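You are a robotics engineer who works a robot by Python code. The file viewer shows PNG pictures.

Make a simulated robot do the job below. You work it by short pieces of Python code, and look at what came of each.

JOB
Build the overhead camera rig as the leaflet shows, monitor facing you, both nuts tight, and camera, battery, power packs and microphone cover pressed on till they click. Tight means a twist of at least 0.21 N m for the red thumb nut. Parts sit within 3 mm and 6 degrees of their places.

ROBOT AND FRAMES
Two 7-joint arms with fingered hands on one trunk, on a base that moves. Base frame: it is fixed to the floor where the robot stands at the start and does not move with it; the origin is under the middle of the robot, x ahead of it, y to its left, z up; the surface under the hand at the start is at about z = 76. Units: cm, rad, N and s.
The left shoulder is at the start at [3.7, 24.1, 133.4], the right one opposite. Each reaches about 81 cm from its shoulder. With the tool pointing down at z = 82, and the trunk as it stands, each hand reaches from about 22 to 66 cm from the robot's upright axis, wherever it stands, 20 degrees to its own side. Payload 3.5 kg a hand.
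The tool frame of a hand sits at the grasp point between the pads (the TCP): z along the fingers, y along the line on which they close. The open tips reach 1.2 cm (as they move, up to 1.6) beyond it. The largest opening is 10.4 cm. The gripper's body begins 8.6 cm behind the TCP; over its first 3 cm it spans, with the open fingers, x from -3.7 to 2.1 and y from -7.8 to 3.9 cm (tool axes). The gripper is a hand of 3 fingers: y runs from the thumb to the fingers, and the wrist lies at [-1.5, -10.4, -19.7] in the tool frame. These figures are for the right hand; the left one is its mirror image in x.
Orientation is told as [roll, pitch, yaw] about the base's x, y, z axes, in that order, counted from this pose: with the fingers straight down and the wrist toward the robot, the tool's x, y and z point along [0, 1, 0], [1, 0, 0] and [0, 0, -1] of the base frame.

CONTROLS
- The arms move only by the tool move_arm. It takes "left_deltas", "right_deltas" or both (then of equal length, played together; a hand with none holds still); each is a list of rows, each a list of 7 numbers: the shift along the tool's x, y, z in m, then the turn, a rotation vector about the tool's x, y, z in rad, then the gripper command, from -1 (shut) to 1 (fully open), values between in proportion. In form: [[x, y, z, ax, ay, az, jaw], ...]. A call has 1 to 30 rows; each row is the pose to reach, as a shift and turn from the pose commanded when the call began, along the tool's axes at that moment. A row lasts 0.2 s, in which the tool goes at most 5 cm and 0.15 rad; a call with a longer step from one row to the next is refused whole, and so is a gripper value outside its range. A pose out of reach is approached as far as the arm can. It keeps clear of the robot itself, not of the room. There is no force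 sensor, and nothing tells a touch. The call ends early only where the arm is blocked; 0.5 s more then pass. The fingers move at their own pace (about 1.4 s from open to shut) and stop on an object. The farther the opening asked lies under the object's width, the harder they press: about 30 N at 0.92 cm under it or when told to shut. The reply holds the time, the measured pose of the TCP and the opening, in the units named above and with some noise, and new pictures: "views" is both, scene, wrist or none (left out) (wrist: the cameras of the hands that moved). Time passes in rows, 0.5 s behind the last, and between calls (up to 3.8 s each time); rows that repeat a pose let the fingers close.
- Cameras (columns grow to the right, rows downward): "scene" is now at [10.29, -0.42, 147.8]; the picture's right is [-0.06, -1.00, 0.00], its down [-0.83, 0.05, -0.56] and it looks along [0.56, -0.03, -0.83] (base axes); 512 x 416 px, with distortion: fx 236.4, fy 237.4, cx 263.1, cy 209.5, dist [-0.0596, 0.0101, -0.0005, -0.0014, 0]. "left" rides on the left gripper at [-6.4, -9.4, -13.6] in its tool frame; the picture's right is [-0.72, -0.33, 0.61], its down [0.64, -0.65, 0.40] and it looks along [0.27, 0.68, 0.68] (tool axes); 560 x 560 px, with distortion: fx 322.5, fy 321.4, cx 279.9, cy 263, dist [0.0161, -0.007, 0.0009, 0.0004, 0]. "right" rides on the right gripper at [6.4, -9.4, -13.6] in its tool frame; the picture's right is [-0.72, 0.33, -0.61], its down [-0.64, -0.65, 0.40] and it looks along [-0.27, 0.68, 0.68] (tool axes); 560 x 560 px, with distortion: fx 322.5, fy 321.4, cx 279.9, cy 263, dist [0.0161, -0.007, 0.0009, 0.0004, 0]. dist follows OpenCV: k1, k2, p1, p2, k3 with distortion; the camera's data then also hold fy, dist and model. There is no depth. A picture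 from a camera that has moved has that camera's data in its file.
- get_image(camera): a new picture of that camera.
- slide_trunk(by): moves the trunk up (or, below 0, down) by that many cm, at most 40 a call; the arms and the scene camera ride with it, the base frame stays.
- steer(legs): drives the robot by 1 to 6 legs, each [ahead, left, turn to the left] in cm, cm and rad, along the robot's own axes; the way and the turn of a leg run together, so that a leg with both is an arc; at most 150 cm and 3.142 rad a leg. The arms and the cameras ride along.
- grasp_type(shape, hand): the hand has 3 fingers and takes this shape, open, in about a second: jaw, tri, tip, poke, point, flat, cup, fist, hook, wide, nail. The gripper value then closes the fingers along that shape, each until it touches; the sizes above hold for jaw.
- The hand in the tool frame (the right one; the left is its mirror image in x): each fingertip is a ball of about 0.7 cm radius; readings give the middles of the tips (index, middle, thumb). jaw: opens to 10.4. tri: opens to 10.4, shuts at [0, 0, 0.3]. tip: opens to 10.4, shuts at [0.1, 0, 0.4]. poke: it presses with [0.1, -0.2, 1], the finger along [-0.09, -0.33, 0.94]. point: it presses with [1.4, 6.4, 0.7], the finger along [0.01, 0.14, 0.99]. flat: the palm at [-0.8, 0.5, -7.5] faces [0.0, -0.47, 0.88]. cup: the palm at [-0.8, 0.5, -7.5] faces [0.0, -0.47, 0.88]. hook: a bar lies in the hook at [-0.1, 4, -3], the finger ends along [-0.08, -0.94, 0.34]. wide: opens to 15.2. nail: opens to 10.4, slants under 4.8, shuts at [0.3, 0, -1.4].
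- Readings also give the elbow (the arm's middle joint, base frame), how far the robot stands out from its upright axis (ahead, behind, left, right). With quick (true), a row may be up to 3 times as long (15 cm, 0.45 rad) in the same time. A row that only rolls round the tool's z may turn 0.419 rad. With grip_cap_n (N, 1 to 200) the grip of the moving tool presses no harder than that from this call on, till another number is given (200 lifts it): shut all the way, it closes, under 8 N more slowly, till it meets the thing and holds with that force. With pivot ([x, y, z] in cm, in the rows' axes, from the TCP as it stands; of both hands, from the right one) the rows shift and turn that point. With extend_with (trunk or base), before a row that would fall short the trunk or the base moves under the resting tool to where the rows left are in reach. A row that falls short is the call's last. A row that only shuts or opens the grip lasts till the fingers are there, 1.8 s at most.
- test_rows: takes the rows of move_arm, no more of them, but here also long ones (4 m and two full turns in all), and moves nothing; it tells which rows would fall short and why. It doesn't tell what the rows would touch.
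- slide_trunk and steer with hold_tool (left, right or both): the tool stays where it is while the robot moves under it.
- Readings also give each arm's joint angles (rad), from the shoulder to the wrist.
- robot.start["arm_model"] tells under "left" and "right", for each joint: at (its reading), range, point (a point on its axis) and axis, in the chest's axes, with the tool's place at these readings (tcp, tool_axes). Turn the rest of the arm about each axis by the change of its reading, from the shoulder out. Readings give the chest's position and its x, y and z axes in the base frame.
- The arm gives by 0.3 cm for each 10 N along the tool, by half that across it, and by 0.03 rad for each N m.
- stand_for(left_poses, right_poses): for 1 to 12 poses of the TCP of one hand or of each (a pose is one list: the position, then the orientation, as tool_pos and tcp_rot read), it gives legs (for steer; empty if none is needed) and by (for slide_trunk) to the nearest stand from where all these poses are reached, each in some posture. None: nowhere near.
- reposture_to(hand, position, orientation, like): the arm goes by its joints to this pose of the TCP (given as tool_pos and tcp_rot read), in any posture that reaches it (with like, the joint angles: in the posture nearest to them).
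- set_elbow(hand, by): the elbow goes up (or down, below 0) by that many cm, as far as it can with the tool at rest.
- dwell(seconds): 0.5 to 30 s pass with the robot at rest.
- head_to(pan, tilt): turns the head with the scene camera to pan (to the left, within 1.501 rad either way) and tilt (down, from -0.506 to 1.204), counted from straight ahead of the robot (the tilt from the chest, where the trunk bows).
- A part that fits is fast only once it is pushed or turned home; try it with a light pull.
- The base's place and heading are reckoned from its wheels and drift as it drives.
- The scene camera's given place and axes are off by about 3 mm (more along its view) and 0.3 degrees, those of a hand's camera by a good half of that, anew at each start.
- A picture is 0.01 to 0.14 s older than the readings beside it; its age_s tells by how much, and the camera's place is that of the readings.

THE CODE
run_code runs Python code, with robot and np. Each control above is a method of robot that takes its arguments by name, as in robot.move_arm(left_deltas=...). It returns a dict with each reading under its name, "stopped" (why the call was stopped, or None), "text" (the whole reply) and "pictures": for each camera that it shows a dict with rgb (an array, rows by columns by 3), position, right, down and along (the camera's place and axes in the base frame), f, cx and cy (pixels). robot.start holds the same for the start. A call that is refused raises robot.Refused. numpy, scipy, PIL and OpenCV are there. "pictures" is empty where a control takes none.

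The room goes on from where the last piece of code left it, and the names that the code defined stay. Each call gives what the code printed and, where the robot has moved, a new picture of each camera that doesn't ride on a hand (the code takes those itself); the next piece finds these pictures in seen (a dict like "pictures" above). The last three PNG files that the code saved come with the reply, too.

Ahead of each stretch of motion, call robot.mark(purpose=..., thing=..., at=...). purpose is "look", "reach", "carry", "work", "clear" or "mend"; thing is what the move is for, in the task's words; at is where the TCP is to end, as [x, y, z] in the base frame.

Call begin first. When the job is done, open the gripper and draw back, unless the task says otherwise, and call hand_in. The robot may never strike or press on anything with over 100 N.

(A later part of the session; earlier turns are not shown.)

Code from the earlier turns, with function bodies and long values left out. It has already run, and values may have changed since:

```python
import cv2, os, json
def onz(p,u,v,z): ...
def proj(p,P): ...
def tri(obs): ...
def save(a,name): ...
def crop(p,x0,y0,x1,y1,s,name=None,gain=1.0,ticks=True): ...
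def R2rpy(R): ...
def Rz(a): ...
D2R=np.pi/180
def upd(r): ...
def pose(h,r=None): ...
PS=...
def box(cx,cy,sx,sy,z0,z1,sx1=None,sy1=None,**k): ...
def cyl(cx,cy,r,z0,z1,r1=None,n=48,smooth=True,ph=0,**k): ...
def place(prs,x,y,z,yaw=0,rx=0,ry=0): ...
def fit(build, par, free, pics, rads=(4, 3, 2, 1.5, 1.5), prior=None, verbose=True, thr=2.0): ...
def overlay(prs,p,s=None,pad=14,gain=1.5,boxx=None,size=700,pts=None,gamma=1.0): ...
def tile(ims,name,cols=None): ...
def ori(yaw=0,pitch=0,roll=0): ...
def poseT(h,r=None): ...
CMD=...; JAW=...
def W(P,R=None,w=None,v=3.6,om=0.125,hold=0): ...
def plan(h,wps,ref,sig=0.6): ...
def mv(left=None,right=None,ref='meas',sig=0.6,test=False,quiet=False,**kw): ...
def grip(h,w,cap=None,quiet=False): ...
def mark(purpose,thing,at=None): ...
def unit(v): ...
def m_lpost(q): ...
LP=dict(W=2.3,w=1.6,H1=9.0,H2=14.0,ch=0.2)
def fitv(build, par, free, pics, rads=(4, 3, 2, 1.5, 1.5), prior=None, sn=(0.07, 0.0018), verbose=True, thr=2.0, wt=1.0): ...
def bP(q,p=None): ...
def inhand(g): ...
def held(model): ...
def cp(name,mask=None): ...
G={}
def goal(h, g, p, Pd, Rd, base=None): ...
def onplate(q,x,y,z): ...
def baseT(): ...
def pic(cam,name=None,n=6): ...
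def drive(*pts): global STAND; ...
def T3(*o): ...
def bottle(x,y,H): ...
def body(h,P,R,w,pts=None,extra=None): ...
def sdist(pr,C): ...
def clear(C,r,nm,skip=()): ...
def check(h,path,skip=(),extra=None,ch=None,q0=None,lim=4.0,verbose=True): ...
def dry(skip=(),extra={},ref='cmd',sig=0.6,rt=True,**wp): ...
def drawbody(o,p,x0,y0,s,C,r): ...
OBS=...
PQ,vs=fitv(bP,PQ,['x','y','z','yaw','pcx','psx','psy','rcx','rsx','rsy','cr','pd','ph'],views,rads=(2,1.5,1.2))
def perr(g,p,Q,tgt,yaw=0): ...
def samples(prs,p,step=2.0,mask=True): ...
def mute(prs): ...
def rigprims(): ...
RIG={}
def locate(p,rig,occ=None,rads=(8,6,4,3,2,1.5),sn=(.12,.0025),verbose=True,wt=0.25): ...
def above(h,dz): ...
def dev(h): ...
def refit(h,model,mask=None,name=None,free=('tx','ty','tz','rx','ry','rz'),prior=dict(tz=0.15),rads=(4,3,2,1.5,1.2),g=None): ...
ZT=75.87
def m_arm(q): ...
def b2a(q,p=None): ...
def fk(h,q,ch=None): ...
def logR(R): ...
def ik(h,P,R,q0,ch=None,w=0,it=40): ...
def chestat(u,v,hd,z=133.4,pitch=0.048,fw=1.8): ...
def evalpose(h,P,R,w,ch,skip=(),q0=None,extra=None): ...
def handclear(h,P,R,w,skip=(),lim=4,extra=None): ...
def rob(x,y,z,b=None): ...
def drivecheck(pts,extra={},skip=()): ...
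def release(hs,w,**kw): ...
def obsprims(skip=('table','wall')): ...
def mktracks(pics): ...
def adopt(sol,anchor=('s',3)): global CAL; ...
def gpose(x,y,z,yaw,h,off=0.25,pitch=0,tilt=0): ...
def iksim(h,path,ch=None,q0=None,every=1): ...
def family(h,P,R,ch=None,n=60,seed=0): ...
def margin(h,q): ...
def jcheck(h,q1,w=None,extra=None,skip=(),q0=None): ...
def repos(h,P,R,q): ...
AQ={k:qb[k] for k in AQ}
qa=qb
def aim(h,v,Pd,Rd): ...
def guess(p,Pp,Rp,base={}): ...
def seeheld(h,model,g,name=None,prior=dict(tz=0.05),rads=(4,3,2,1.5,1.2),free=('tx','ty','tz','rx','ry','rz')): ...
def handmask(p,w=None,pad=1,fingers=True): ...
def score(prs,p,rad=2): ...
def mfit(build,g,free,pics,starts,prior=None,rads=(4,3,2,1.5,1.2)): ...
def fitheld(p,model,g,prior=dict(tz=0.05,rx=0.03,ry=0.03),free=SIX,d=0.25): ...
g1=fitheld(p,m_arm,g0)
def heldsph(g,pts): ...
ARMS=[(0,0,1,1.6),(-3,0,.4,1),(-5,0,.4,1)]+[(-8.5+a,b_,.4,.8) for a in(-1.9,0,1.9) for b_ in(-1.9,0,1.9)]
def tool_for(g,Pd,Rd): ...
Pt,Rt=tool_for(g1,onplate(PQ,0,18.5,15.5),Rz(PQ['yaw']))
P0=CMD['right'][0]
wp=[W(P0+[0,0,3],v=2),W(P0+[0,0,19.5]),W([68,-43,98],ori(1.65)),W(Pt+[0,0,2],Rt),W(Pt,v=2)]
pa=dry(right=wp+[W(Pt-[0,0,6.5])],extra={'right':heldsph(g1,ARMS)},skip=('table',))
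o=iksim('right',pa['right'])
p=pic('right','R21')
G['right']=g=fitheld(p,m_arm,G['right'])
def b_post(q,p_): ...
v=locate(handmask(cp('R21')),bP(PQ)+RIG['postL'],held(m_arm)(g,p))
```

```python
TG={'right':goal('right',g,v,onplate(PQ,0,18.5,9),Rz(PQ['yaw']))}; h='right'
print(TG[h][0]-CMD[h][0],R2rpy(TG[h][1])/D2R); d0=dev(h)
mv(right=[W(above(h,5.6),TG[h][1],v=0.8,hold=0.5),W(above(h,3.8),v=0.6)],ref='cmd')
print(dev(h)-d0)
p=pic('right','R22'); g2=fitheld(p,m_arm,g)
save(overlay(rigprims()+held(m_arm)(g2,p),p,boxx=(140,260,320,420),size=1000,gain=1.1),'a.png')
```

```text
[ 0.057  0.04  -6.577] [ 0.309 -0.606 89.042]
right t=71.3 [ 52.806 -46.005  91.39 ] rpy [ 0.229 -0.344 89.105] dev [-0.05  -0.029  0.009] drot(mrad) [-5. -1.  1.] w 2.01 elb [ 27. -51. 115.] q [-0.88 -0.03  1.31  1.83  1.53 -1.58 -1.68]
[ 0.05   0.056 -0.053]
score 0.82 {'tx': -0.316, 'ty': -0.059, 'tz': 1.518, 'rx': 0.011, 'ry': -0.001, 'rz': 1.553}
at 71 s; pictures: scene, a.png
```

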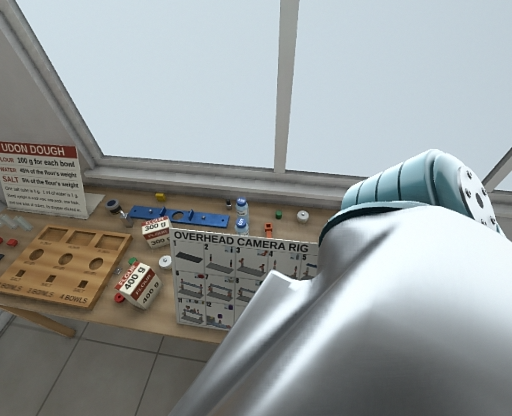

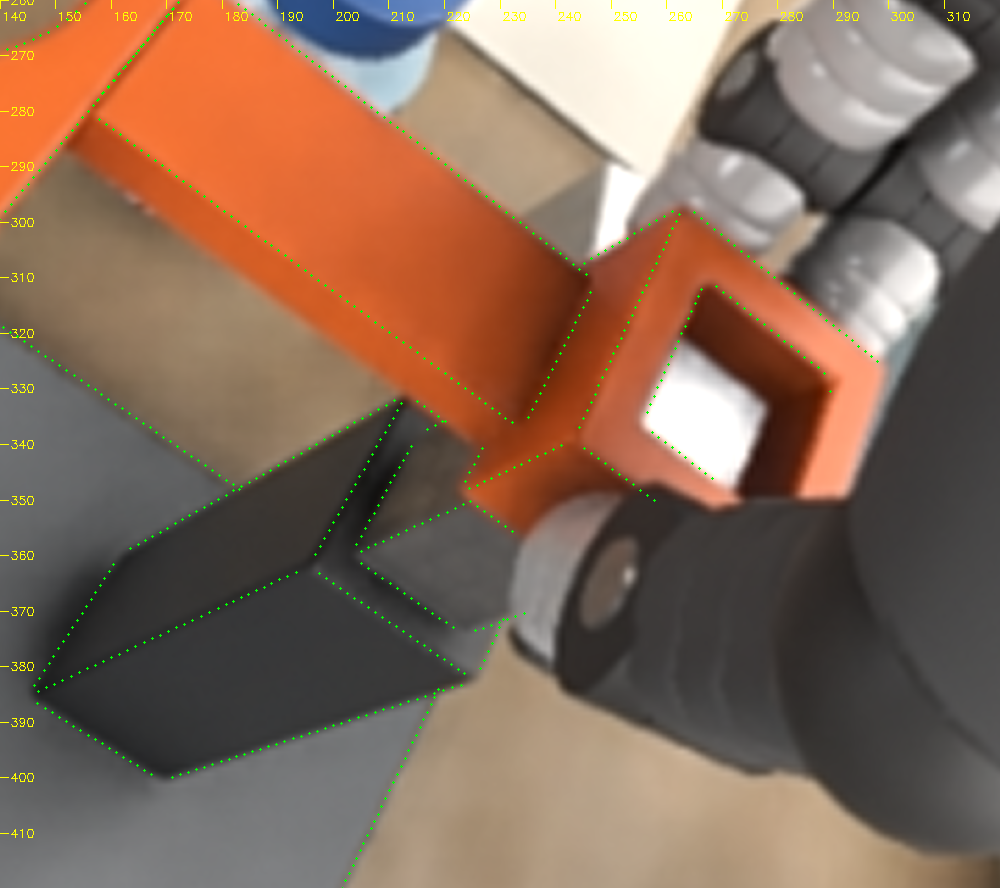

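```python
mv(right=[W(above(h,0.6),v=1.0),W(above(h,-0.15),v=0.5)],ref='cmd'); print(dev(h)-d0)
p=pic('right','R23'); g2=fitheld(p,m_arm,g); v=locate(handmask(cp('R23')),bP(PQ)+RIG['postL'],held(m_arm)(g2,p)); perr(g2,v,PQ,(0,18.5,9))
def m_bottle(q,k): return [cyl(0,0,q['br'],0,q[k+'H']-3.2,use='bv'),cyl(0,0,q['cr'],q[k+'H']-1.2,q[k+'H'],use='btv')]
def b_b(q,p=None): return place(m_bottle(q,'a'),q['ax'],q['ay'],ZT)+place(m_bottle(q,'b'),q['bx'],q['by'],ZT)
qb=dict(br=2.2,cr=1.5,aH=14.2,ax=67.1,ay=-4.8,bH=13.1,bx=77.1,by=-2.9)
pp=[handmask(cp(n)) for n in ['R17','R18','R19','R20']]+[cp('S17'),cp('S4')]
qb=fit(b_b,qb,['ax','ay','aH','bx','by','bH','br','cr'],pp,rads=(4,3,2))
tile([overlay(rigprims()+held(m_arm)(g2,v),handmask(v,fingers=False),boxx=(140,260,320,420),size=700,gain=1.1)]+[overlay(b_b(qb),p,size=500,gain=1.1) for p in pp[1:4]],'a.png',2)
```

```text
right t=72.9 [ 52.909 -45.949  87.69 ] rpy [ 0.115 -0.344 89.105] dev [0.053 0.027 0.259] drot(mrad) [-5. -3.  1.] w 2.04 elb [ 28. -51. 113.] q [-0.84 -0.02  1.26  1.72  1.48 -1.53 -1.76]
[0.153 0.112 0.197]
score 0.77 {'tx': -0.287, 'ty': -0.053, 'tz': 1.508, 'rx': 0.003, 'ry': 0.005, 'rz': 1.564}
fit:  | rms 0.09 n 388
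    R23 [-0.145 -0.005  0.033] [ 0.8 -0.1  0.6]
right part rel. target [ 0.004  0.026 -0.069] deg [ 0.131  0.456 -0.234]
fit: ax=66.838(0.004), ay=-4.788(0.013), aH=14.019(0.007), bx=77.031(0.010), by=-2.832(0.027), bH=12.862(0.008), br=2.208(0.005), cr=1.615(0.007) | rms 0.38 n 1398
at 73 s; pictures: scene, a.png
```

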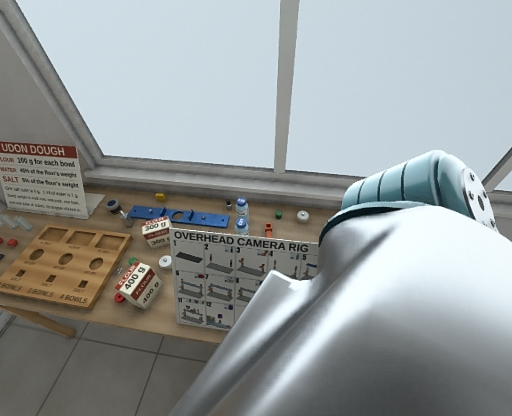

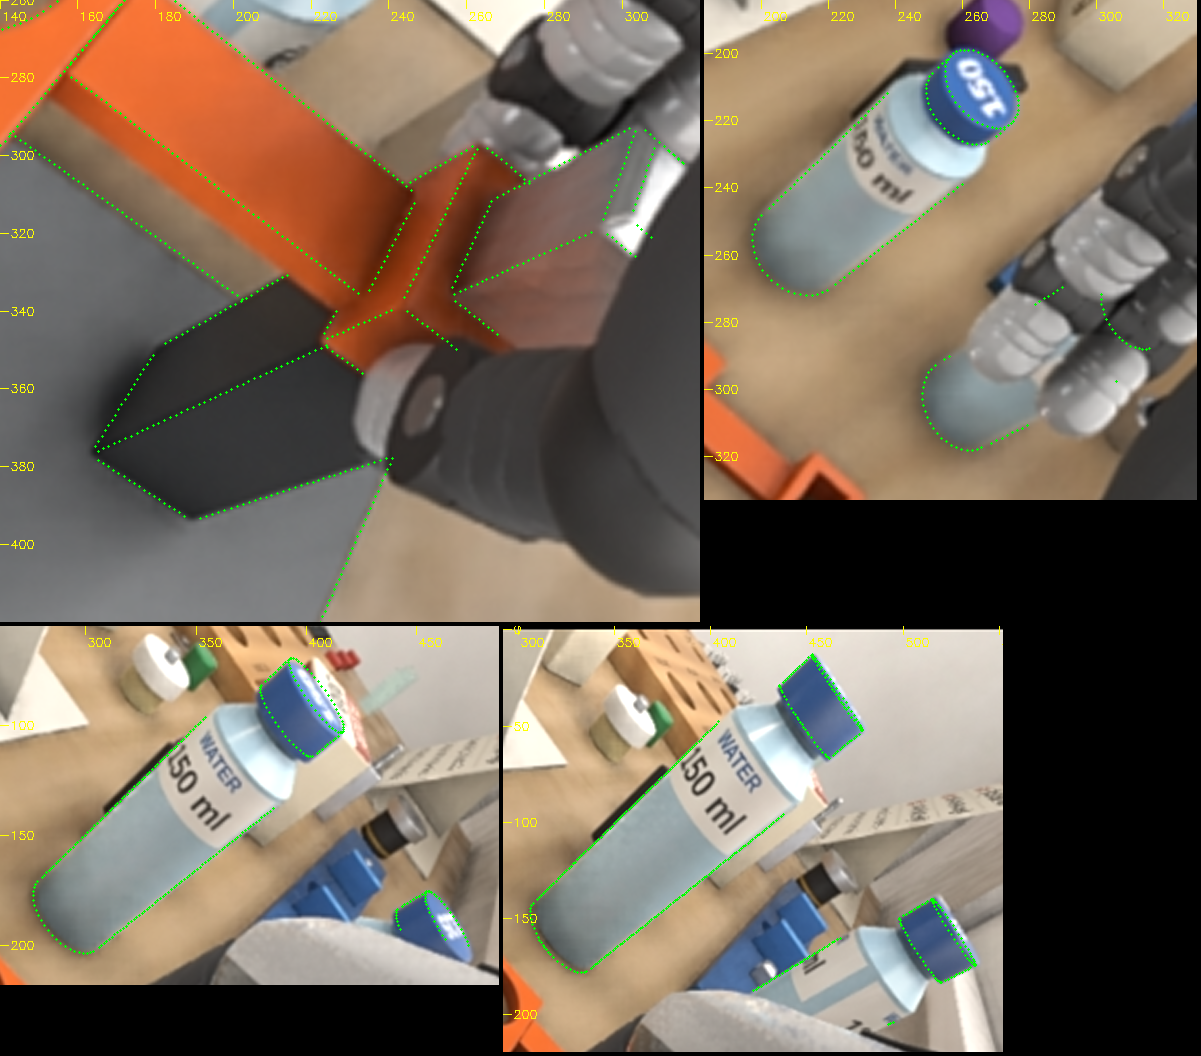

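```python
OBS['b120']=bottle(66.85,-4.8,89.9);OBS['b135']=bottle(77.03,-2.83,88.75)
RIG['armL']=place(m_arm(AQ),*onplate(PQ,0,18.5,9),PQ['yaw']); OBS['armL']=place(m_arm(AQ),*onplate(PQ,0,18.5,9),PQ['yaw'])[::2]
Pg,Rg=gpose(qa['x2'],qa['y2'],ZT+1.5,qa['a2']+np.pi/2,'right')
JAW['right']=4.6
P0=CMD['right'][0]
wp=[W(P0+[0,0,7],v=2.5),W([66,-42,100],ori(1.7)),W(Pg+[0,-2,23],Rg,4.2),W(Pg+[0,-1.0,15]),W(Pg+[0,0,5],v=3)]
pa=dry(right=wp+[W(Pg)],skip=('table','arm2'))
o=iksim('right',pa['right']); print(min(margin('right',a[0]) for a in o))
JAW['right']=0.8
```

```text
right n 24 end [ 75.321 -12.771  77.37 ] rpy [  0.    0.  100.8] ikerr 0.01 q [ 0.23  0.68  0.18  0.66  1.42 -1.08 -1.67] elb [ 56. -31. 111.] | postL 0.6(thumb@1), armL 0.8(thumb@0), b135 1.4(finger@23), leaflet 3.5(upper@22)
arm-arm 36.1
every row is in reach
(np.float64(0.23597219546953963), 1)
at 73 s; pictures: scene
```

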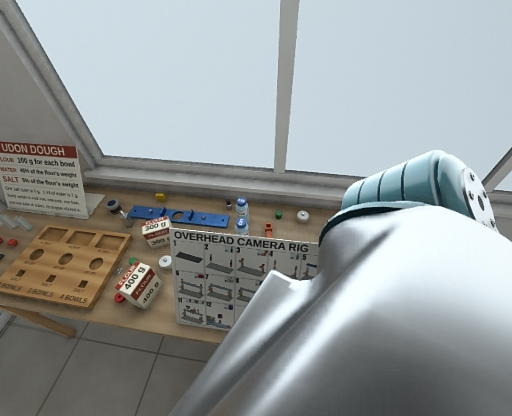

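```python
mark('clear','lamp arm on the left post',P0+[0,0,7])
release(['right'],4.6)
mark('reach','second orange lamp arm',Pg)
mv(right=wp,ref='cmd')
r24=handmask(pic('right','R24'))
def b_a2(q,p=None): return place(m_arm(AQ),q['x2'],q['y2'],ZT,q['a2'])
qa=mfit(b_a2,qa,['x2','y2','a2'],[r24],[{},{'y2':.2},{'y2':-.2}])
Pg,Rg=gpose(qa['x2'],qa['y2'],ZT+1.5,qa['a2']+np.pi/2,'right'); Pc,Rc=aim('right',r24,Pg,Rg); print(Pc-Pg)
dry(right=[W(Pc,Rc)],skip=('table','arm2'))
save(overlay(b_a2(qa)+OBS['b135'],r24,boxx=(0,100,500,450),size=1200,gain=1.1),'a.png')
```

```text
right t=74.3 [ 52.987 -45.867  87.36 ] rpy [ 0.057 -0.745 89.22 ] dev [ 0.132  0.109 -0.071] drot(mrad) [ 2. -4.  3.] w 4.41 elb [ 28. -51. 113.] q [-0.83 -0.02  1.25  1.71  1.48 -1.53 -1.77]
right t=79.3 [ 75.309 -12.725  82.4  ] rpy [  0.      0.    100.736] dev [-0.012  0.046  0.03 ] drot(mrad) [ 0.  0. -0.] w 4.19 elb [ 55. -35. 112.] q [ 0.07  0.73  0.25  0.99  1.39 -1.14 -1.43]
score 0.83 {'x2': 75.624, 'y2': -12.703, 'a2': 0.186}
[-0.097 -0.217 -0.002]
right n 4 end [ 75.282 -12.966  77.368] rpy [ -0.1   0.  100.8] ikerr 0.01 q [ 0.23  0.67  0.21  0.66  1.39 -1.09 -1.68] elb [ 56. -31. 111.] | b135 1.4(finger@0), leaflet 3.4(upper@2)
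arm-arm 36.1
every row is in reach
at 79 s; pictures: scene, a.png
```

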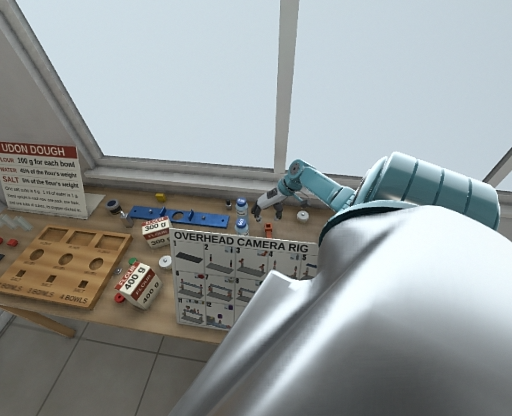

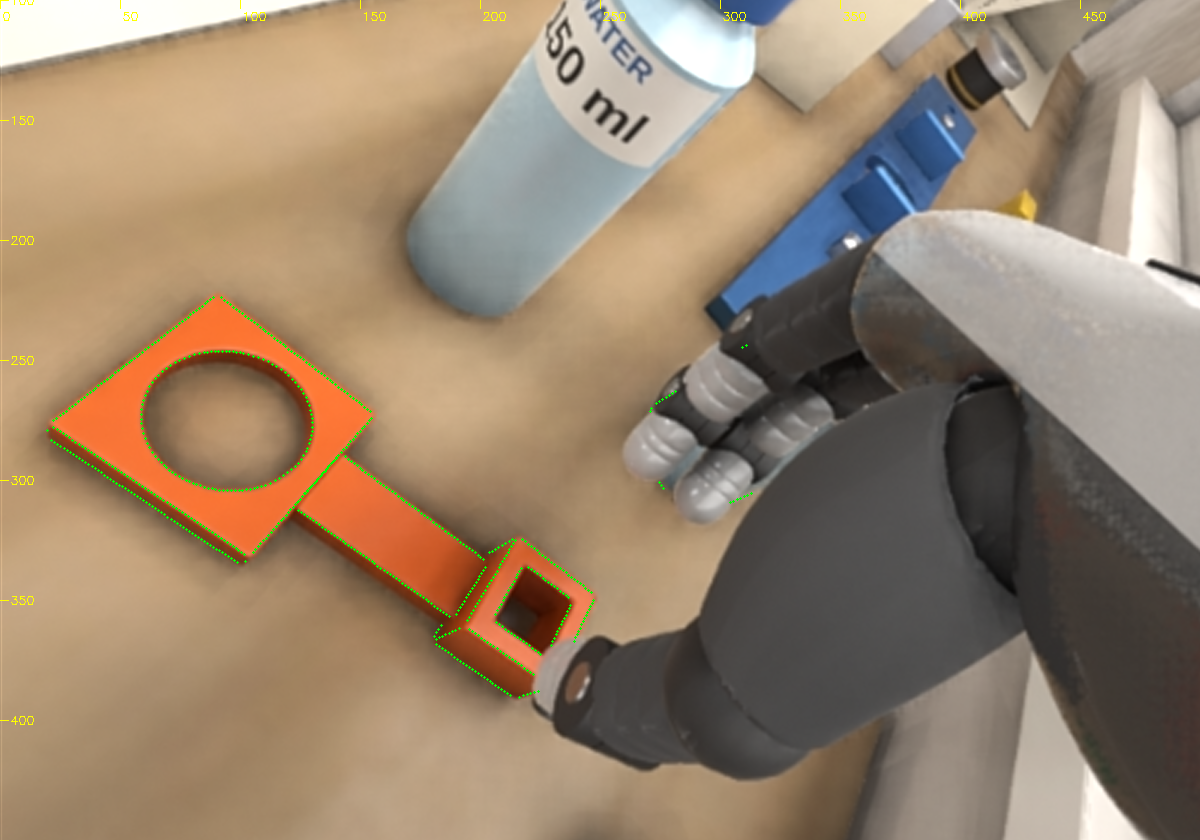

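```python
mv(right=[W(Pc+[0,0,2.5],Rc,v=2),W(Pc,v=1.5)],ref='cmd')
grip('right',0.8,cap=25)
p=pic('right','R25'); G['right']=fitheld(p,m_arm,guess(p,[qa['x2'],qa['y2'],ZT],Rz(qa['a2']),AQ),prior=dict(tz=0.1,rx=.03,ry=.03))
OBS.pop('arm2',None)
UP=dict(W=2.3,H=6.0,sr=0.4,sH=8.4)
def m_up(q): return [box(0,0,q['W'],q['W'],0,q['H']),cyl(0,0,q['sr'],q['H'],q['sH']-0.15,n=24,use='bv'),cyl(0,0,q['sr'],q['sH']-0.15,q['sH'],q['sr']-0.15,n=24,use='t')]
def b_u(q,p=None): return place(m_up(q),q['x1'],q['y1'],ZT,q['a1'])+place(m_up(q),q['x2'],q['y2'],ZT,q['a2'])
qu=dict(UP,x1=55.8,y1=-37.8,a1=0.25,x2=70.1,y2=41.1,a2=0.3)
names=['R0','L11','L12','R21','R2','L2','L3','L1']
tile([overlay(b_u(qu)[:3] if i<4 else b_u(qu)[3:],cp(n),size=420,gain=1.3) for i,n in enumerate(names)],'a.png',4)
```

```text
right t=80.6 [ 75.23  -12.879  77.34 ] rpy [ -0.057  -0.    100.736] dev [-0.052  0.087 -0.028] drot(mrad) [ 0.  0. -1.] w 4.19 elb [ 56. -31. 111.] q [ 0.23  0.67  0.21  0.65  1.39 -1.09 -1.67]
right t=81.9 [ 75.247 -12.926  77.32 ] rpy [ -0.057  -0.    100.736] dev [-0.034  0.039 -0.048] drot(mrad) [ 0.  0. -1.] w 1.89 elb [ 56. -31. 111.] q [ 0.24  0.67  0.21  0.65  1.39 -1.09 -1.68]
tips [[0.52, 1.69, 0.33], [-1.11, 1.86, 0.45], [0.01, -1.9, 0.29]]
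score 0.86 {'tx': -0.224, 'ty': -0.036, 'tz': 1.398, 'rx': 0.001, 'ry': 0.003, 'rz': 1.568}
at 82 s; pictures: scene, a.png
```

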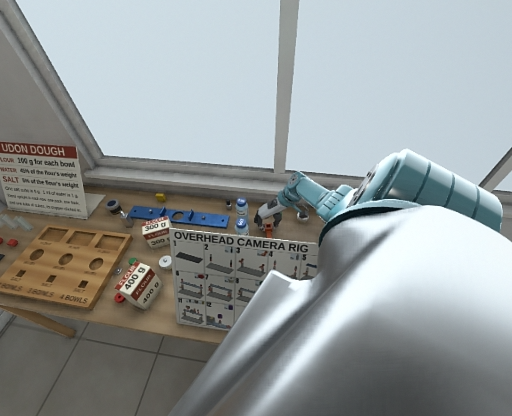

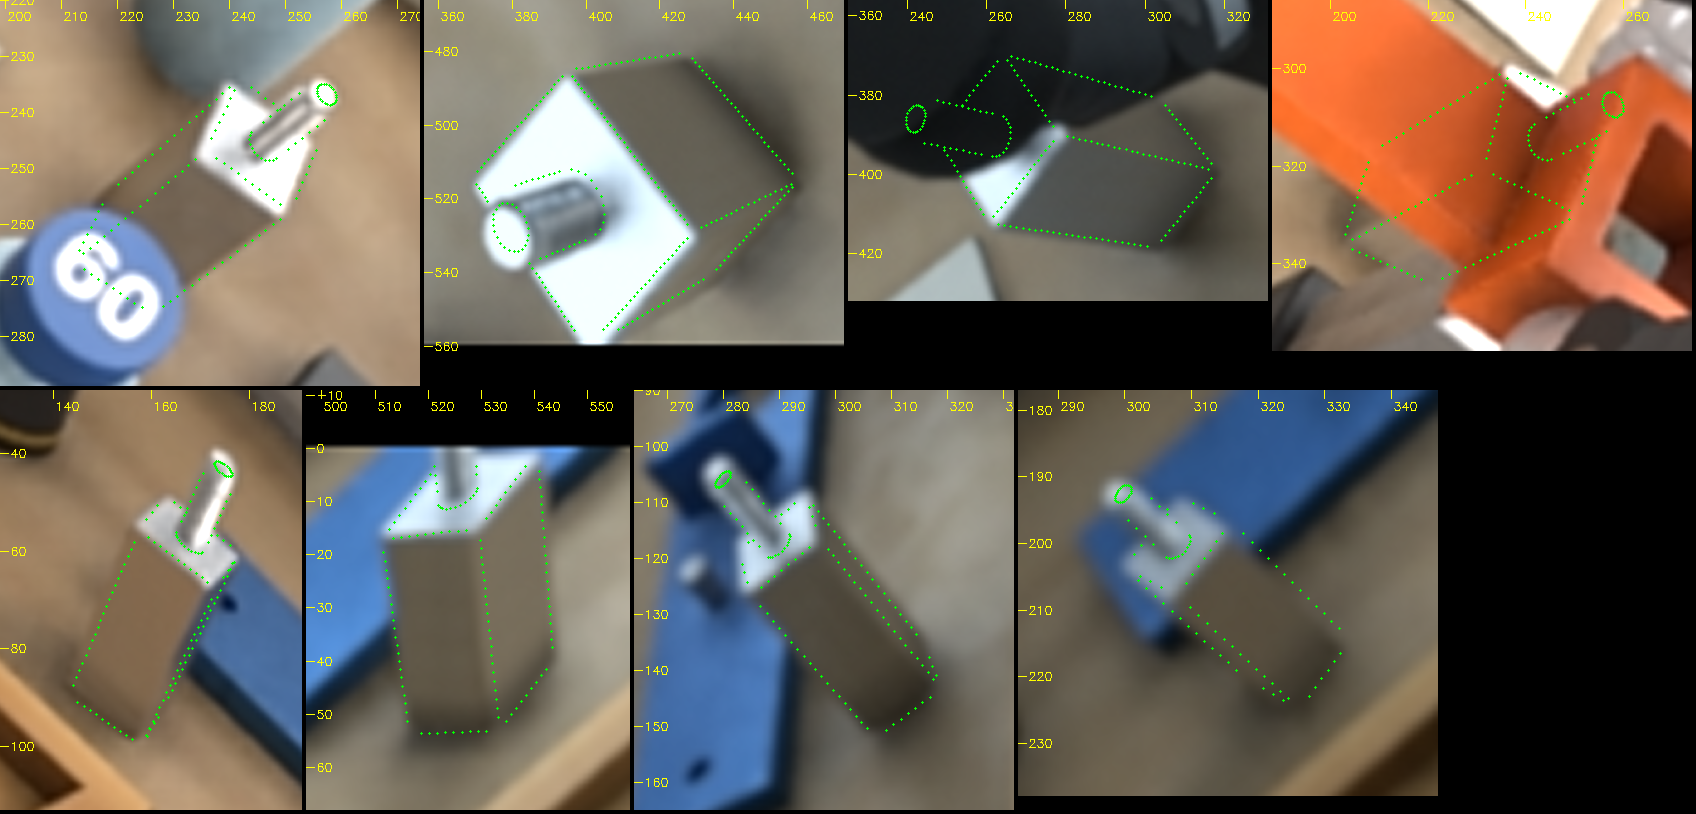

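```python
pp=[cp('R0',[(195,255),(220,255),(240,275),(215,300)]),cp('L11'),handmask(cp('L12'),pad=4),cp('R2'),cp('L2'),cp('L3'),cp('L1')]
qu,vv=fitv(b_u,qu,['x1','y1','a1','x2','y2','a2','W','H','sr','sH'],pp,rads=(3,2,1.5,1.5),wt=0.4)
for i in '12': OBS['up'+i]=place(m_up(qu),qu['x'+i],qu['y'+i],ZT,qu['a'+i])[:2]
for i in '12':
  for h in ['right','left']:
    for k in (-1,0,1,2):
        P,R=gpose(qu['x'+i],qu['y'+i],ZT+5.3,qu['a'+i]+k*np.pi/2,h)
        print(i,h,k,handclear(h,P,R,3.8,skip=('table','up'+i)))
```

```text
fit: x1=55.691(0.059), y1=-37.759(0.054), a1=0.276(0.010), x2=70.048(0.090), y2=41.154(0.068), a2=0.162(0.018), W=2.324(0.013), H=6.013(0.050), sr=0.383(0.010), sH=8.500(0.067) | rms 0.12 n 929
    R0 [ 0.062 -0.021  0.008] [0.6 1.7 0.2]
    L11 [ 0.05  -0.072 -0.   ] [ 1.1  0.5 -1. ]
    L12 [-0.071  0.005 -0.01 ] [-0.2 -1.1  0.5]
    R2 [ 0.005 -0.014  0.019] [ 0.6  0.2 -0.8]
    L2 [-0.005  0.008  0.016] [-0.6 -0.4  0. ]
    L3 [0.028 0.021 0.012] [-0.8  0.9  0.4]
    L1 [ 0.014 -0.012 -0.   ] [0.5 0.5 0. ]
1 right -1 leaflet -4.5(wrist), postL 0.6(knuckle), armL 1.4(finger), b60 3.3(thumb), b180 3.5(back), plate 3.6(finger)
1 right 0 b180 -0.4(finger), b60 0.3(thumb), leaflet 1.8(cam), postL 2.1(back), armL 3.9(back)
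1 right 1 postL 0.5(thumb), armL 1.6(thumb), b60 2.2(finger), b180 2.4(back), plate 3.8(thumb), leaflet 3.8(finger)
1 right 2 b180 -0.7(cuff), b60 -0.2(finger), postL 1.7(knuckle), armL 3.7(finger)
1 left -1 leaflet -4.0(wrist), postL 0.7(knuckle), armL 1.6(finger), b180 2.4(back), b60 2.8(thumb), plate 3.6(finger)
1 left 0 b180 -0.4(finger), b60 0.7(thumb), postL 1.5(thumb), leaflet 2.3(cuff), armL 3.5(thumb)
1 left 1 postL 0.8(thumb), b60 2.2(finger), armL 2.4(thumb), b180 3.5(back), leaflet 3.8(finger), plate 3.9(thumb)
1 left 2 b180 -0.6(cuff), b60 -0.2(finger), postL 1.3(knuckle), armL 3.4(finger)
2 right -1 bridge 3.7(finger)
2 right 0 tray 2.8(thumb), bridge 3.1(finger)
2 right 1 tray 3.9(finger)
2 right 2 tray 2.6(finger), bridge 3.3(thumb)
2 left -1 bridge 3.7(finger)
2 left 0 tray 2.9(thumb), bridge 3.1(finger)
2 left 1 tray 3.9(finger)
2 left 2 tray 2.6(finger), bridge 3.3(thumb)
at 82 s; pictures: none, as the robot has not moved
```

```python
p=cp('S17'); P,R=poseT('right',PS['S17']['r']); P,R=PS['R17']['tool']
o=crop(p,230,70,350,200,9,gain=1.1); C,rr,nm=body('right',P,R,4.76); drawbody(o,p,230,70,9,C,rr)
# the tool's y-z plane, rectified
a=np.arange(-16,9,1/45); b_=np.arange(-25,3,1/45); A,B=np.meshgrid(a,b_); X=P+A[...,None]*R[:,1]+B[...,None]*R[:,2]
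uv=proj(p,X).astype(np.float32); o2=np.clip(cv2.remap(p['rgb'].astype(np.float32),uv[...,0],uv[...,1],cv2.INTER_CUBIC)*1.2,0,255).astype(np.uint8)
for y in range(-16,9,2): cv2.line(o2,(int((y+16)*45),0),(int((y+16)*45),1260),(255,255,0),1); cv2.putText(o2,str(y),(int((y+16)*45)+2,14),0,.5,(255,0,0),1)
for z in range(-24,3,2): cv2.line(o2,(0,int((z+25)*45)),(1125,int((z+25)*45)),(255,255,0),1); cv2.putText(o2,str(z),(2,int((z+25)*45)-2),0,.5,(255,0,0),1)
save(o,'a.png');save(o2,'b.png'); print(R.T@unit(P-p['position']))
```

```text
[-0.744 -0.085  0.663]
at 82 s; pictures: a.png, b.png
```

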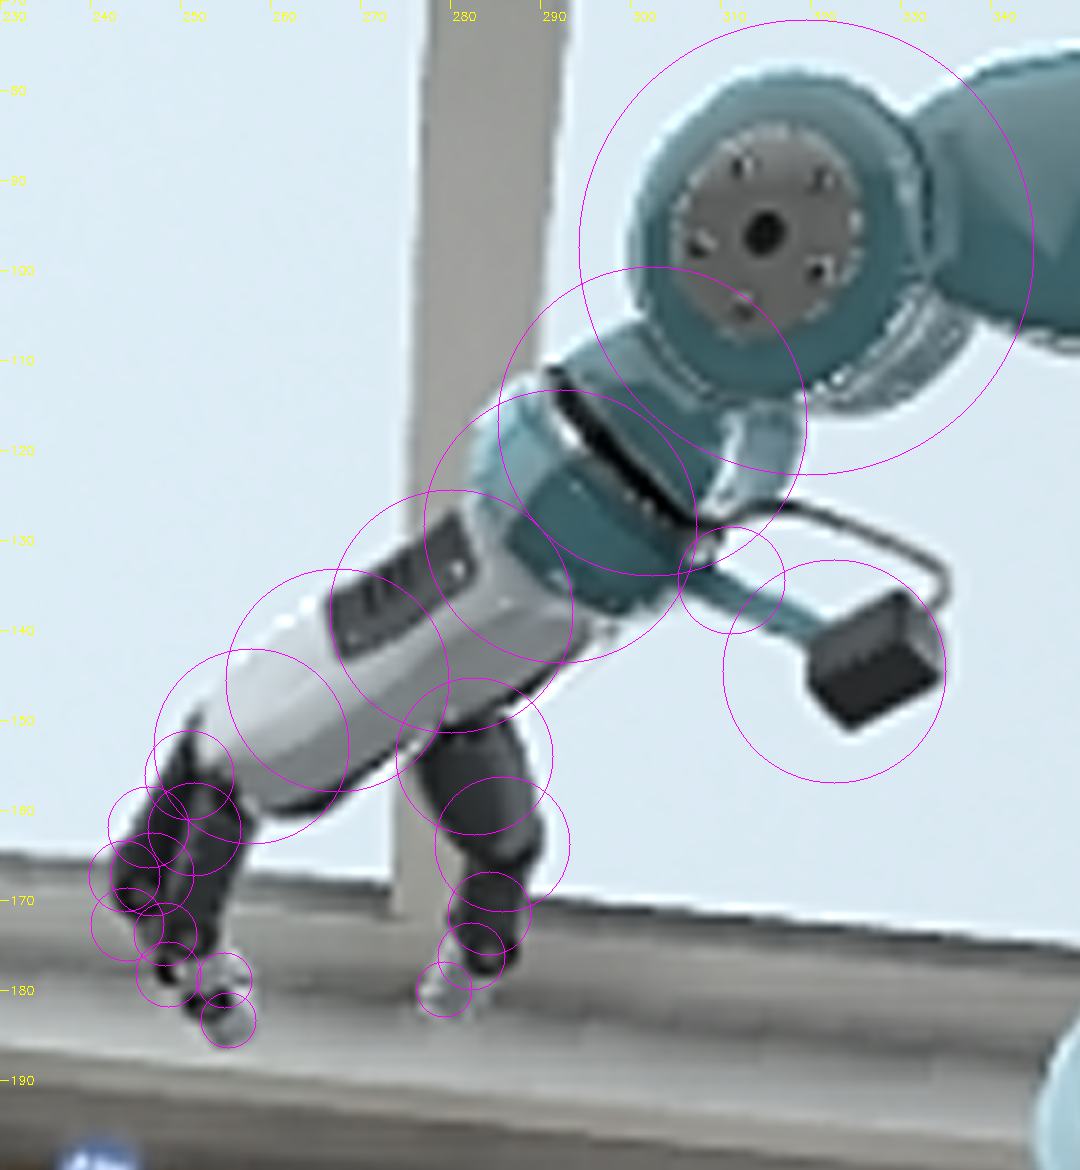

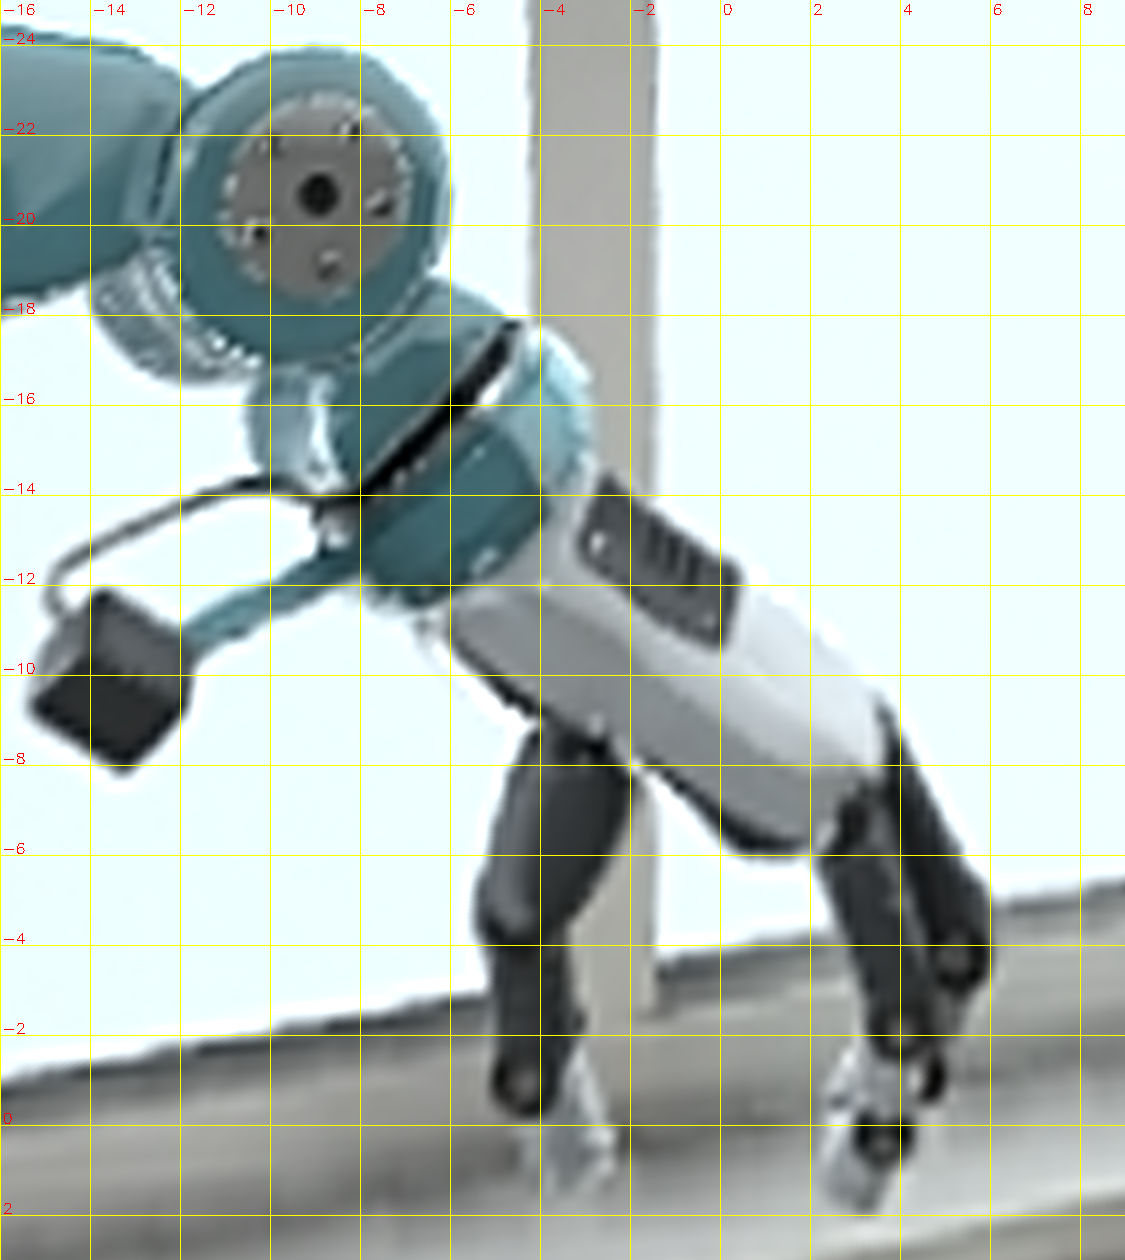

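```python
def hand_spheres(h,w):
    t=w/2+0.7; S=[(-1.5,-10.4,-19.7,5.0),(-1.5,-7.4,-15.7,3.6),(-1.3,-5.4,-13.4,3.3),(-1,-2.6,-11.4,2.9),(-0.8,0,-9.7,2.7),(-0.6,2.0,-8.0,2.4),(6.7,-9.9,-14.1,2.2),(3.5,-8.3,-14.5,1.2)]
    for x,xk,kk in((0.6,0.9,1.35),(-1.1,-1.6,2.25)):
        k=min(t+kk,max(6.4,t+0.4))
        S+=[(xk,3.5,-6.5,1.15),((x+xk)/2,(3.5+k)/2+0.1,-4.9,1.05),((x+xk)/2,k,-3.2,0.95),(x,(k+t)/2+0.35,-1.2,0.85),(x,t,0.4,0.78)]
    S+=[(0.3,-3.3,-7.6,1.5),(0.2,-(t+3.8)/2-0.7,-5.1,1.35),(0,-t-1.1,-2.6,0.95),(0,-t-1.05,-0.9,0.85),(0,-t,0.25,0.78)]
    S=np.array(S,float)
    if h=='left': S[:,0]*=-1
    return S
for h in ['right','left']:
    for k in (0,1):
        P,R=gpose(qu['x1'],qu['y1'],ZT+5.3,qu['a1']+k*np.pi/2,h); print(h,k,handclear(h,P,R,3.6,skip=('table','up1')))
tile([crop(cp(n),0,0,220,230,3.8,gain=1.3) for n in ['R21','R23']],'a.png')
def robview(n):
    p=cp(n); r_=p['r']; b=r_['robot x, y, heading']; c=np.array(r_['chest position']); hd=np.arctan2(r_['chest axes'][0][1],r_['chest axes'][0][0])
    # heading in the map = direction of the stand; recover from stored tool pose
    Pb,Rb=pose(p['cam'],r_); Pt,Rt=p['tool']; D=Rt@Rb.T; M=Rz(-b[2])@D.T
    q=dict(p); q['position']=M@(p['position']-p['org'])
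    for k in['right','down','along']: q[k]=M@p[k]
    return q
ra,lb=robview('R21'),robview('L11')
print('pivot',tri([(ra,50,168),(lb,539,167)]))
for nm,uv in [('pivot',(50,168)),('rodA',(143,10)),('rodB low',(108,155)),('rodB high',(168,10)),('rodC low',(38,185)),('rodC high',(20,10))]:
    print(nm,[np.round(onz(ra,*uv,z),1) for z in (25,50,76,95)])
```

```text
right 0 b180 0.4(finger), b60 0.5(thumb), leaflet 2.0(cam), postL 2.3(back)
right 1 postL 1.1(thumb), b60 2.2(finger), armL 2.2(thumb), b180 2.6(back), plate 3.9(thumb), leaflet 3.9(finger)
left 0 b180 0.1(finger), b60 0.7(thumb), postL 2.0(thumb), leaflet 2.3(cuff)
left 1 postL 1.3(thumb), b60 2.2(finger), armL 2.9(thumb), b180 3.6(back), leaflet 3.9(finger), plate 3.9(thumb)
pivot (array([12.749, -4.969, 43.689]), [array([18.9,  7.1]), array([24. , -7.2])])
pivot [array([17.5,  9.4, 25. ]), array([ 7.7, -7.2, 50. ]), array([ -2.5, -24.4,  76. ]), array([ -9.9, -36.9,  95. ])]
rodA [array([79.1, 78.4, 25. ]), array([50.7, 40.9, 50. ]), array([21.1,  2. , 76. ]), array([ -0.5, -26.4,  95. ])]
rodB low [array([33.6, 12.2, 25. ]), array([18.9, -5.2, 50. ]), array([  3.7, -23.3,  76. ]), array([ -7.4, -36.5,  95. ])]
rodB high [array([93.5, 83. , 25. ]), array([60.7, 44.2, 50. ]), array([26.6,  3.8, 76. ]), array([  1.7, -25.7,  95. ])]
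rodC low [array([13.1,  4.9, 25. ]), array([  4.7, -10.3,  50. ]), array([ -4.1, -26.1,  76. ]), array([-10.6, -37.6,  95. ])]
rodC high [array([31.6, 62.9, 25. ]), array([17.6, 30.2, 50. ]), array([ 2.9, -3.9, 76. ]), array([ -7.7, -28.8,  95. ])]
at 82 s; pictures: a.png
```

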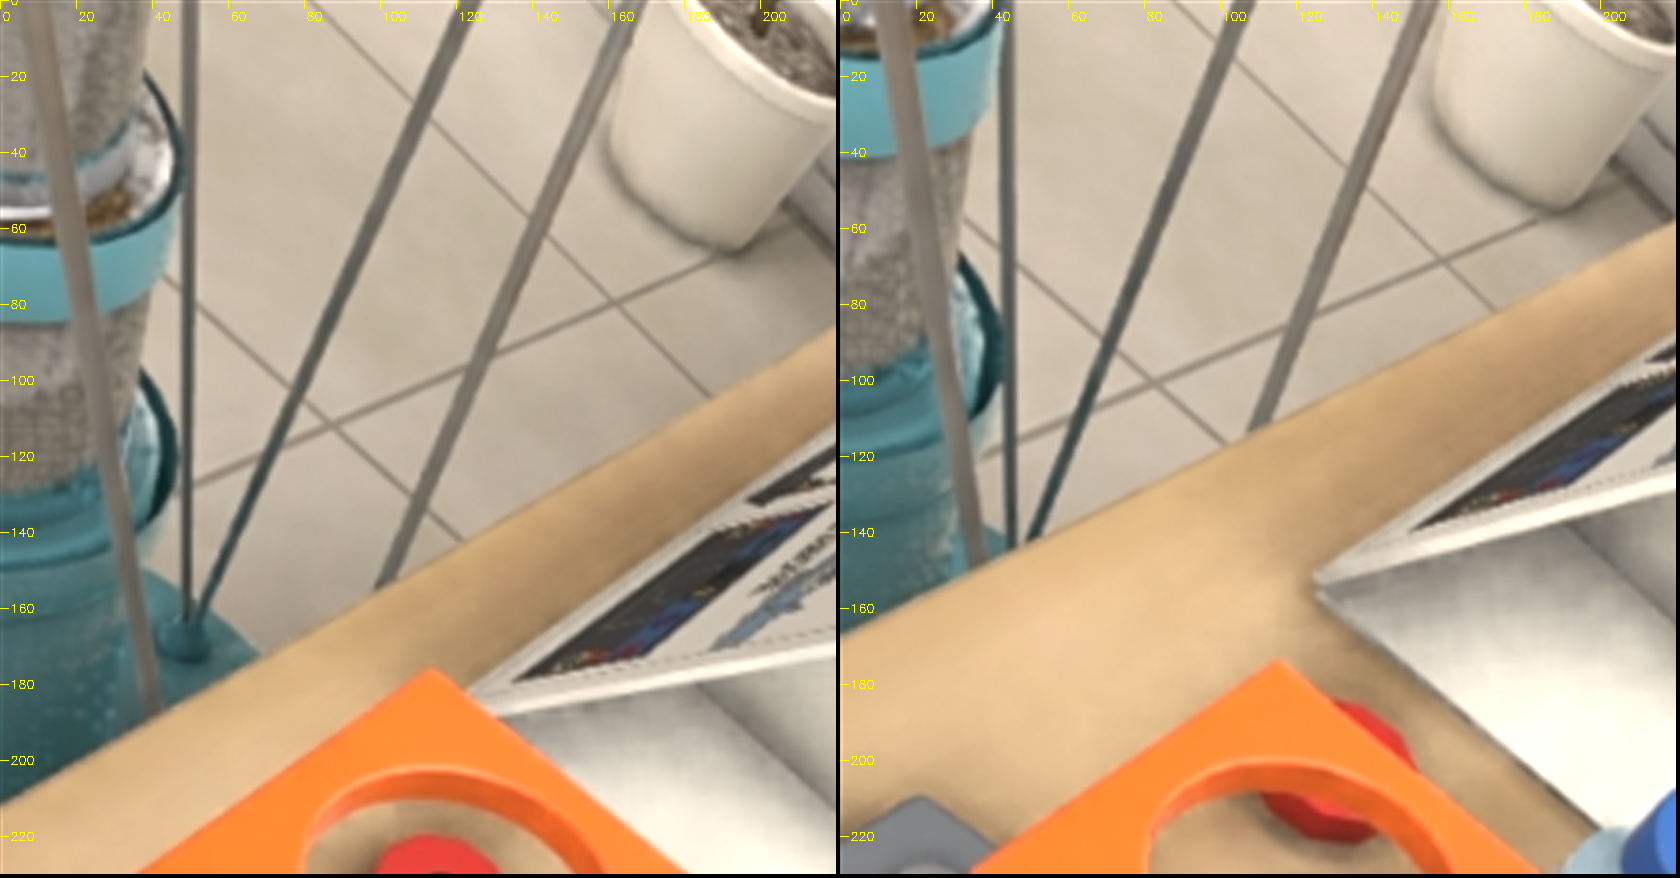

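```python
g=G['right']; P0,Rr0=CMD['right']
lift=[W(P0+[0,0,3],v=2),W(P0+[0,-0.5,12]),W([72,-22,104],ori(1.9))]
pa=plan('right',lift,CMD['right']); w_,o=check('right',pa,('table',),heldsph(g,ARMS)); qc=o[-1][0]
b0=baseT(); Lc=Rz(-b0[2])@(pa[-1][0]-[b0[0],b0[1],0]); Rl=Rz(-b0[2])@pa[-1][1]
Pa,Ra=tool_for(g,onplate(PQ,0,-18.5,9),Rz(PQ['yaw']))
Pb,Rb=gpose(qu['x1'],qu['y1'],ZT+5.3,qu['a1']+np.pi/2,'right'); Pc_,Rc_=gpose(*onplate(PQ,0,-18.5,11+5.3),np.pi/2,'right')
seq=[W(Pa+[0,0,10],Ra),W(Pa),W(Pa+[0,0,8]),W(Pb+[0,0,17],Rb),W(Pb),W(Pb+[0,0,19]),W(Pc_+[0,0,7],Rc_),W(Pc_)]
for u,v,hd in [(4,-64,0),(4,-56,0),(6,-60,15),(6,-52,15),(6,-60,30),(6,-52,30)]:
    bb=np.array([u,v,hd*D2R]); ch=chestat(u,v,hd*D2R); st=(rob(*Lc,bb),Rz(bb[2])@Rl)
    pa2=plan('right',seq,st); w_,o=check('right',pa2,('table','up1','postR'),ch=ch,q0=qc,verbose=False)
    print(u,v,hd,np.round(st[0]),'err %.2f'%max(a[1] for a in o),'marg %.2f j%d'%min(margin('right',a[0]) for a in o),'q4min %.2f'%min(a[0][3] for a in o),'q2max %.2f'%max(a[0][1] for a in o),'end',np.round(o[-1][0],2),np.round(o[-1][2][3]),'leaf %.1f'%w_['leaflet'][0])
```

```text
right n 11 end [ 72. -22. 104.] rpy [  0.    0.  108.9] ikerr 0.00 q [-0.55  0.89  0.93  1.7   1.63 -1.56 -1.12] elb [ 54. -47. 118.] | b135 3.1(finger@0), leaflet 3.3(upper@1)
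4 -64 0 [  30. -118.  104.] err 11.25 marg 0.01 j2 q4min 0.20 q2max 1.06 end [ 1.22  0.69 -1.59  1.22  2.04 -0.95 -1.34] [  31. -105.  124.] leaf 0.9
4 -56 0 [  30. -110.  104.] err 7.57 marg 0.01 j2 q4min 0.20 q2max 1.08 end [ 1.18  0.79 -1.52  1.11  2.11 -1.08 -1.53] [ 29. -99. 124.] leaf 0.9
6 -60 15 [  45. -106.  104.] err 13.94 marg 0.01 j4 q4min 0.04 q2max 1.03 end [ 1.07  0.49  0.09  0.04  0.81 -1.71 -2.  ] [ 43. -90. 122.] leaf 0.9
6 -52 15 [ 45. -98. 104.] err 10.45 marg 0.01 j4 q4min 0.04 q2max 1.06 end [ 1.04  0.66 -0.68  0.04  1.63 -1.74 -2.12] [ 42. -85. 121.] leaf 0.9
6 -60 30 [ 55. -94. 104.] err 14.25 marg 0.01 j4 q4min 0.04 q2max 0.89 end [ 0.83  0.79 -0.27  0.04  1.48 -1.81 -2.1 ] [ 47. -88. 120.] leaf 0.9
6 -52 30 [ 55. -86. 104.] err 0.00 marg 0.45 j6 q4min 0.94 q2max 0.96 end [-0.49  0.84  0.62  1.59  1.6  -1.46 -1.48] [ 26. -95. 116.] leaf 0.9
at 82 s; pictures: none, as the robot has not moved
```

```python
mark('carry','second lamp arm onto the right post',Pa)
mv(right=lift,ref='cmd')
pic('right','R26')
d=drivecheck([(6,-52,30*D2R)],{'right':heldsph(g,ARMS)})
if d>4:
    drive((6,-52,30*D2R))
    upd(robot.head_to(pan=-0.55,tilt=0.9))
    s=pic('scene','S27');r_=pic('right','R27');l=pic('left','L27')
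    save(overlay(obsprims(),s,boxx=(0,60,512,416),size=1500,gain=1.1),'a.png')
    tile([overlay(obsprims(),p,boxx=(0,0,560,560),size=900,gain=1.2) for p in [l,r_]],'b.png')
```

```text
right t=84.4 [ 71.84  -21.994 104.   ] rpy [ -0.286  -0.172 108.7  ] dev [-0.16   0.006  0.   ] drot(mrad) [ 4. -4. -3.] w 1.87 elb [ 54. -47. 118.] q [-0.52  0.87  0.94  1.71  1.61 -1.58 -1.12]
drive: max u 12.3 right/leaflet 7.1(held)
t 87.0 baseT [  5.58  -51.288] 0.5032 chest [  7.318 -51.01  133.3  ] out [43.4, 24.0, 38.9, 68.1]
  left T [ 28.658 -17.185 101.9  ] rpyT(deg) [-0.057  0.    29.403] w 4.69 elb [ -3.431 -19.627 104.41 ] q [0.087, 0.309, -0.311, 2.433, 0.061, -1.761, 0.449]
  right T [ 54.58  -86.543 104.04 ] rpyT(deg) [-0.057  0.229 73.578] w 1.87 elb [ 25.513 -96.685 117.67 ] q [-0.515, 0.881, 0.929, 1.707, 1.611, -1.583, -1.119]
at 88 s; pictures: scene, a.png, b.png
```

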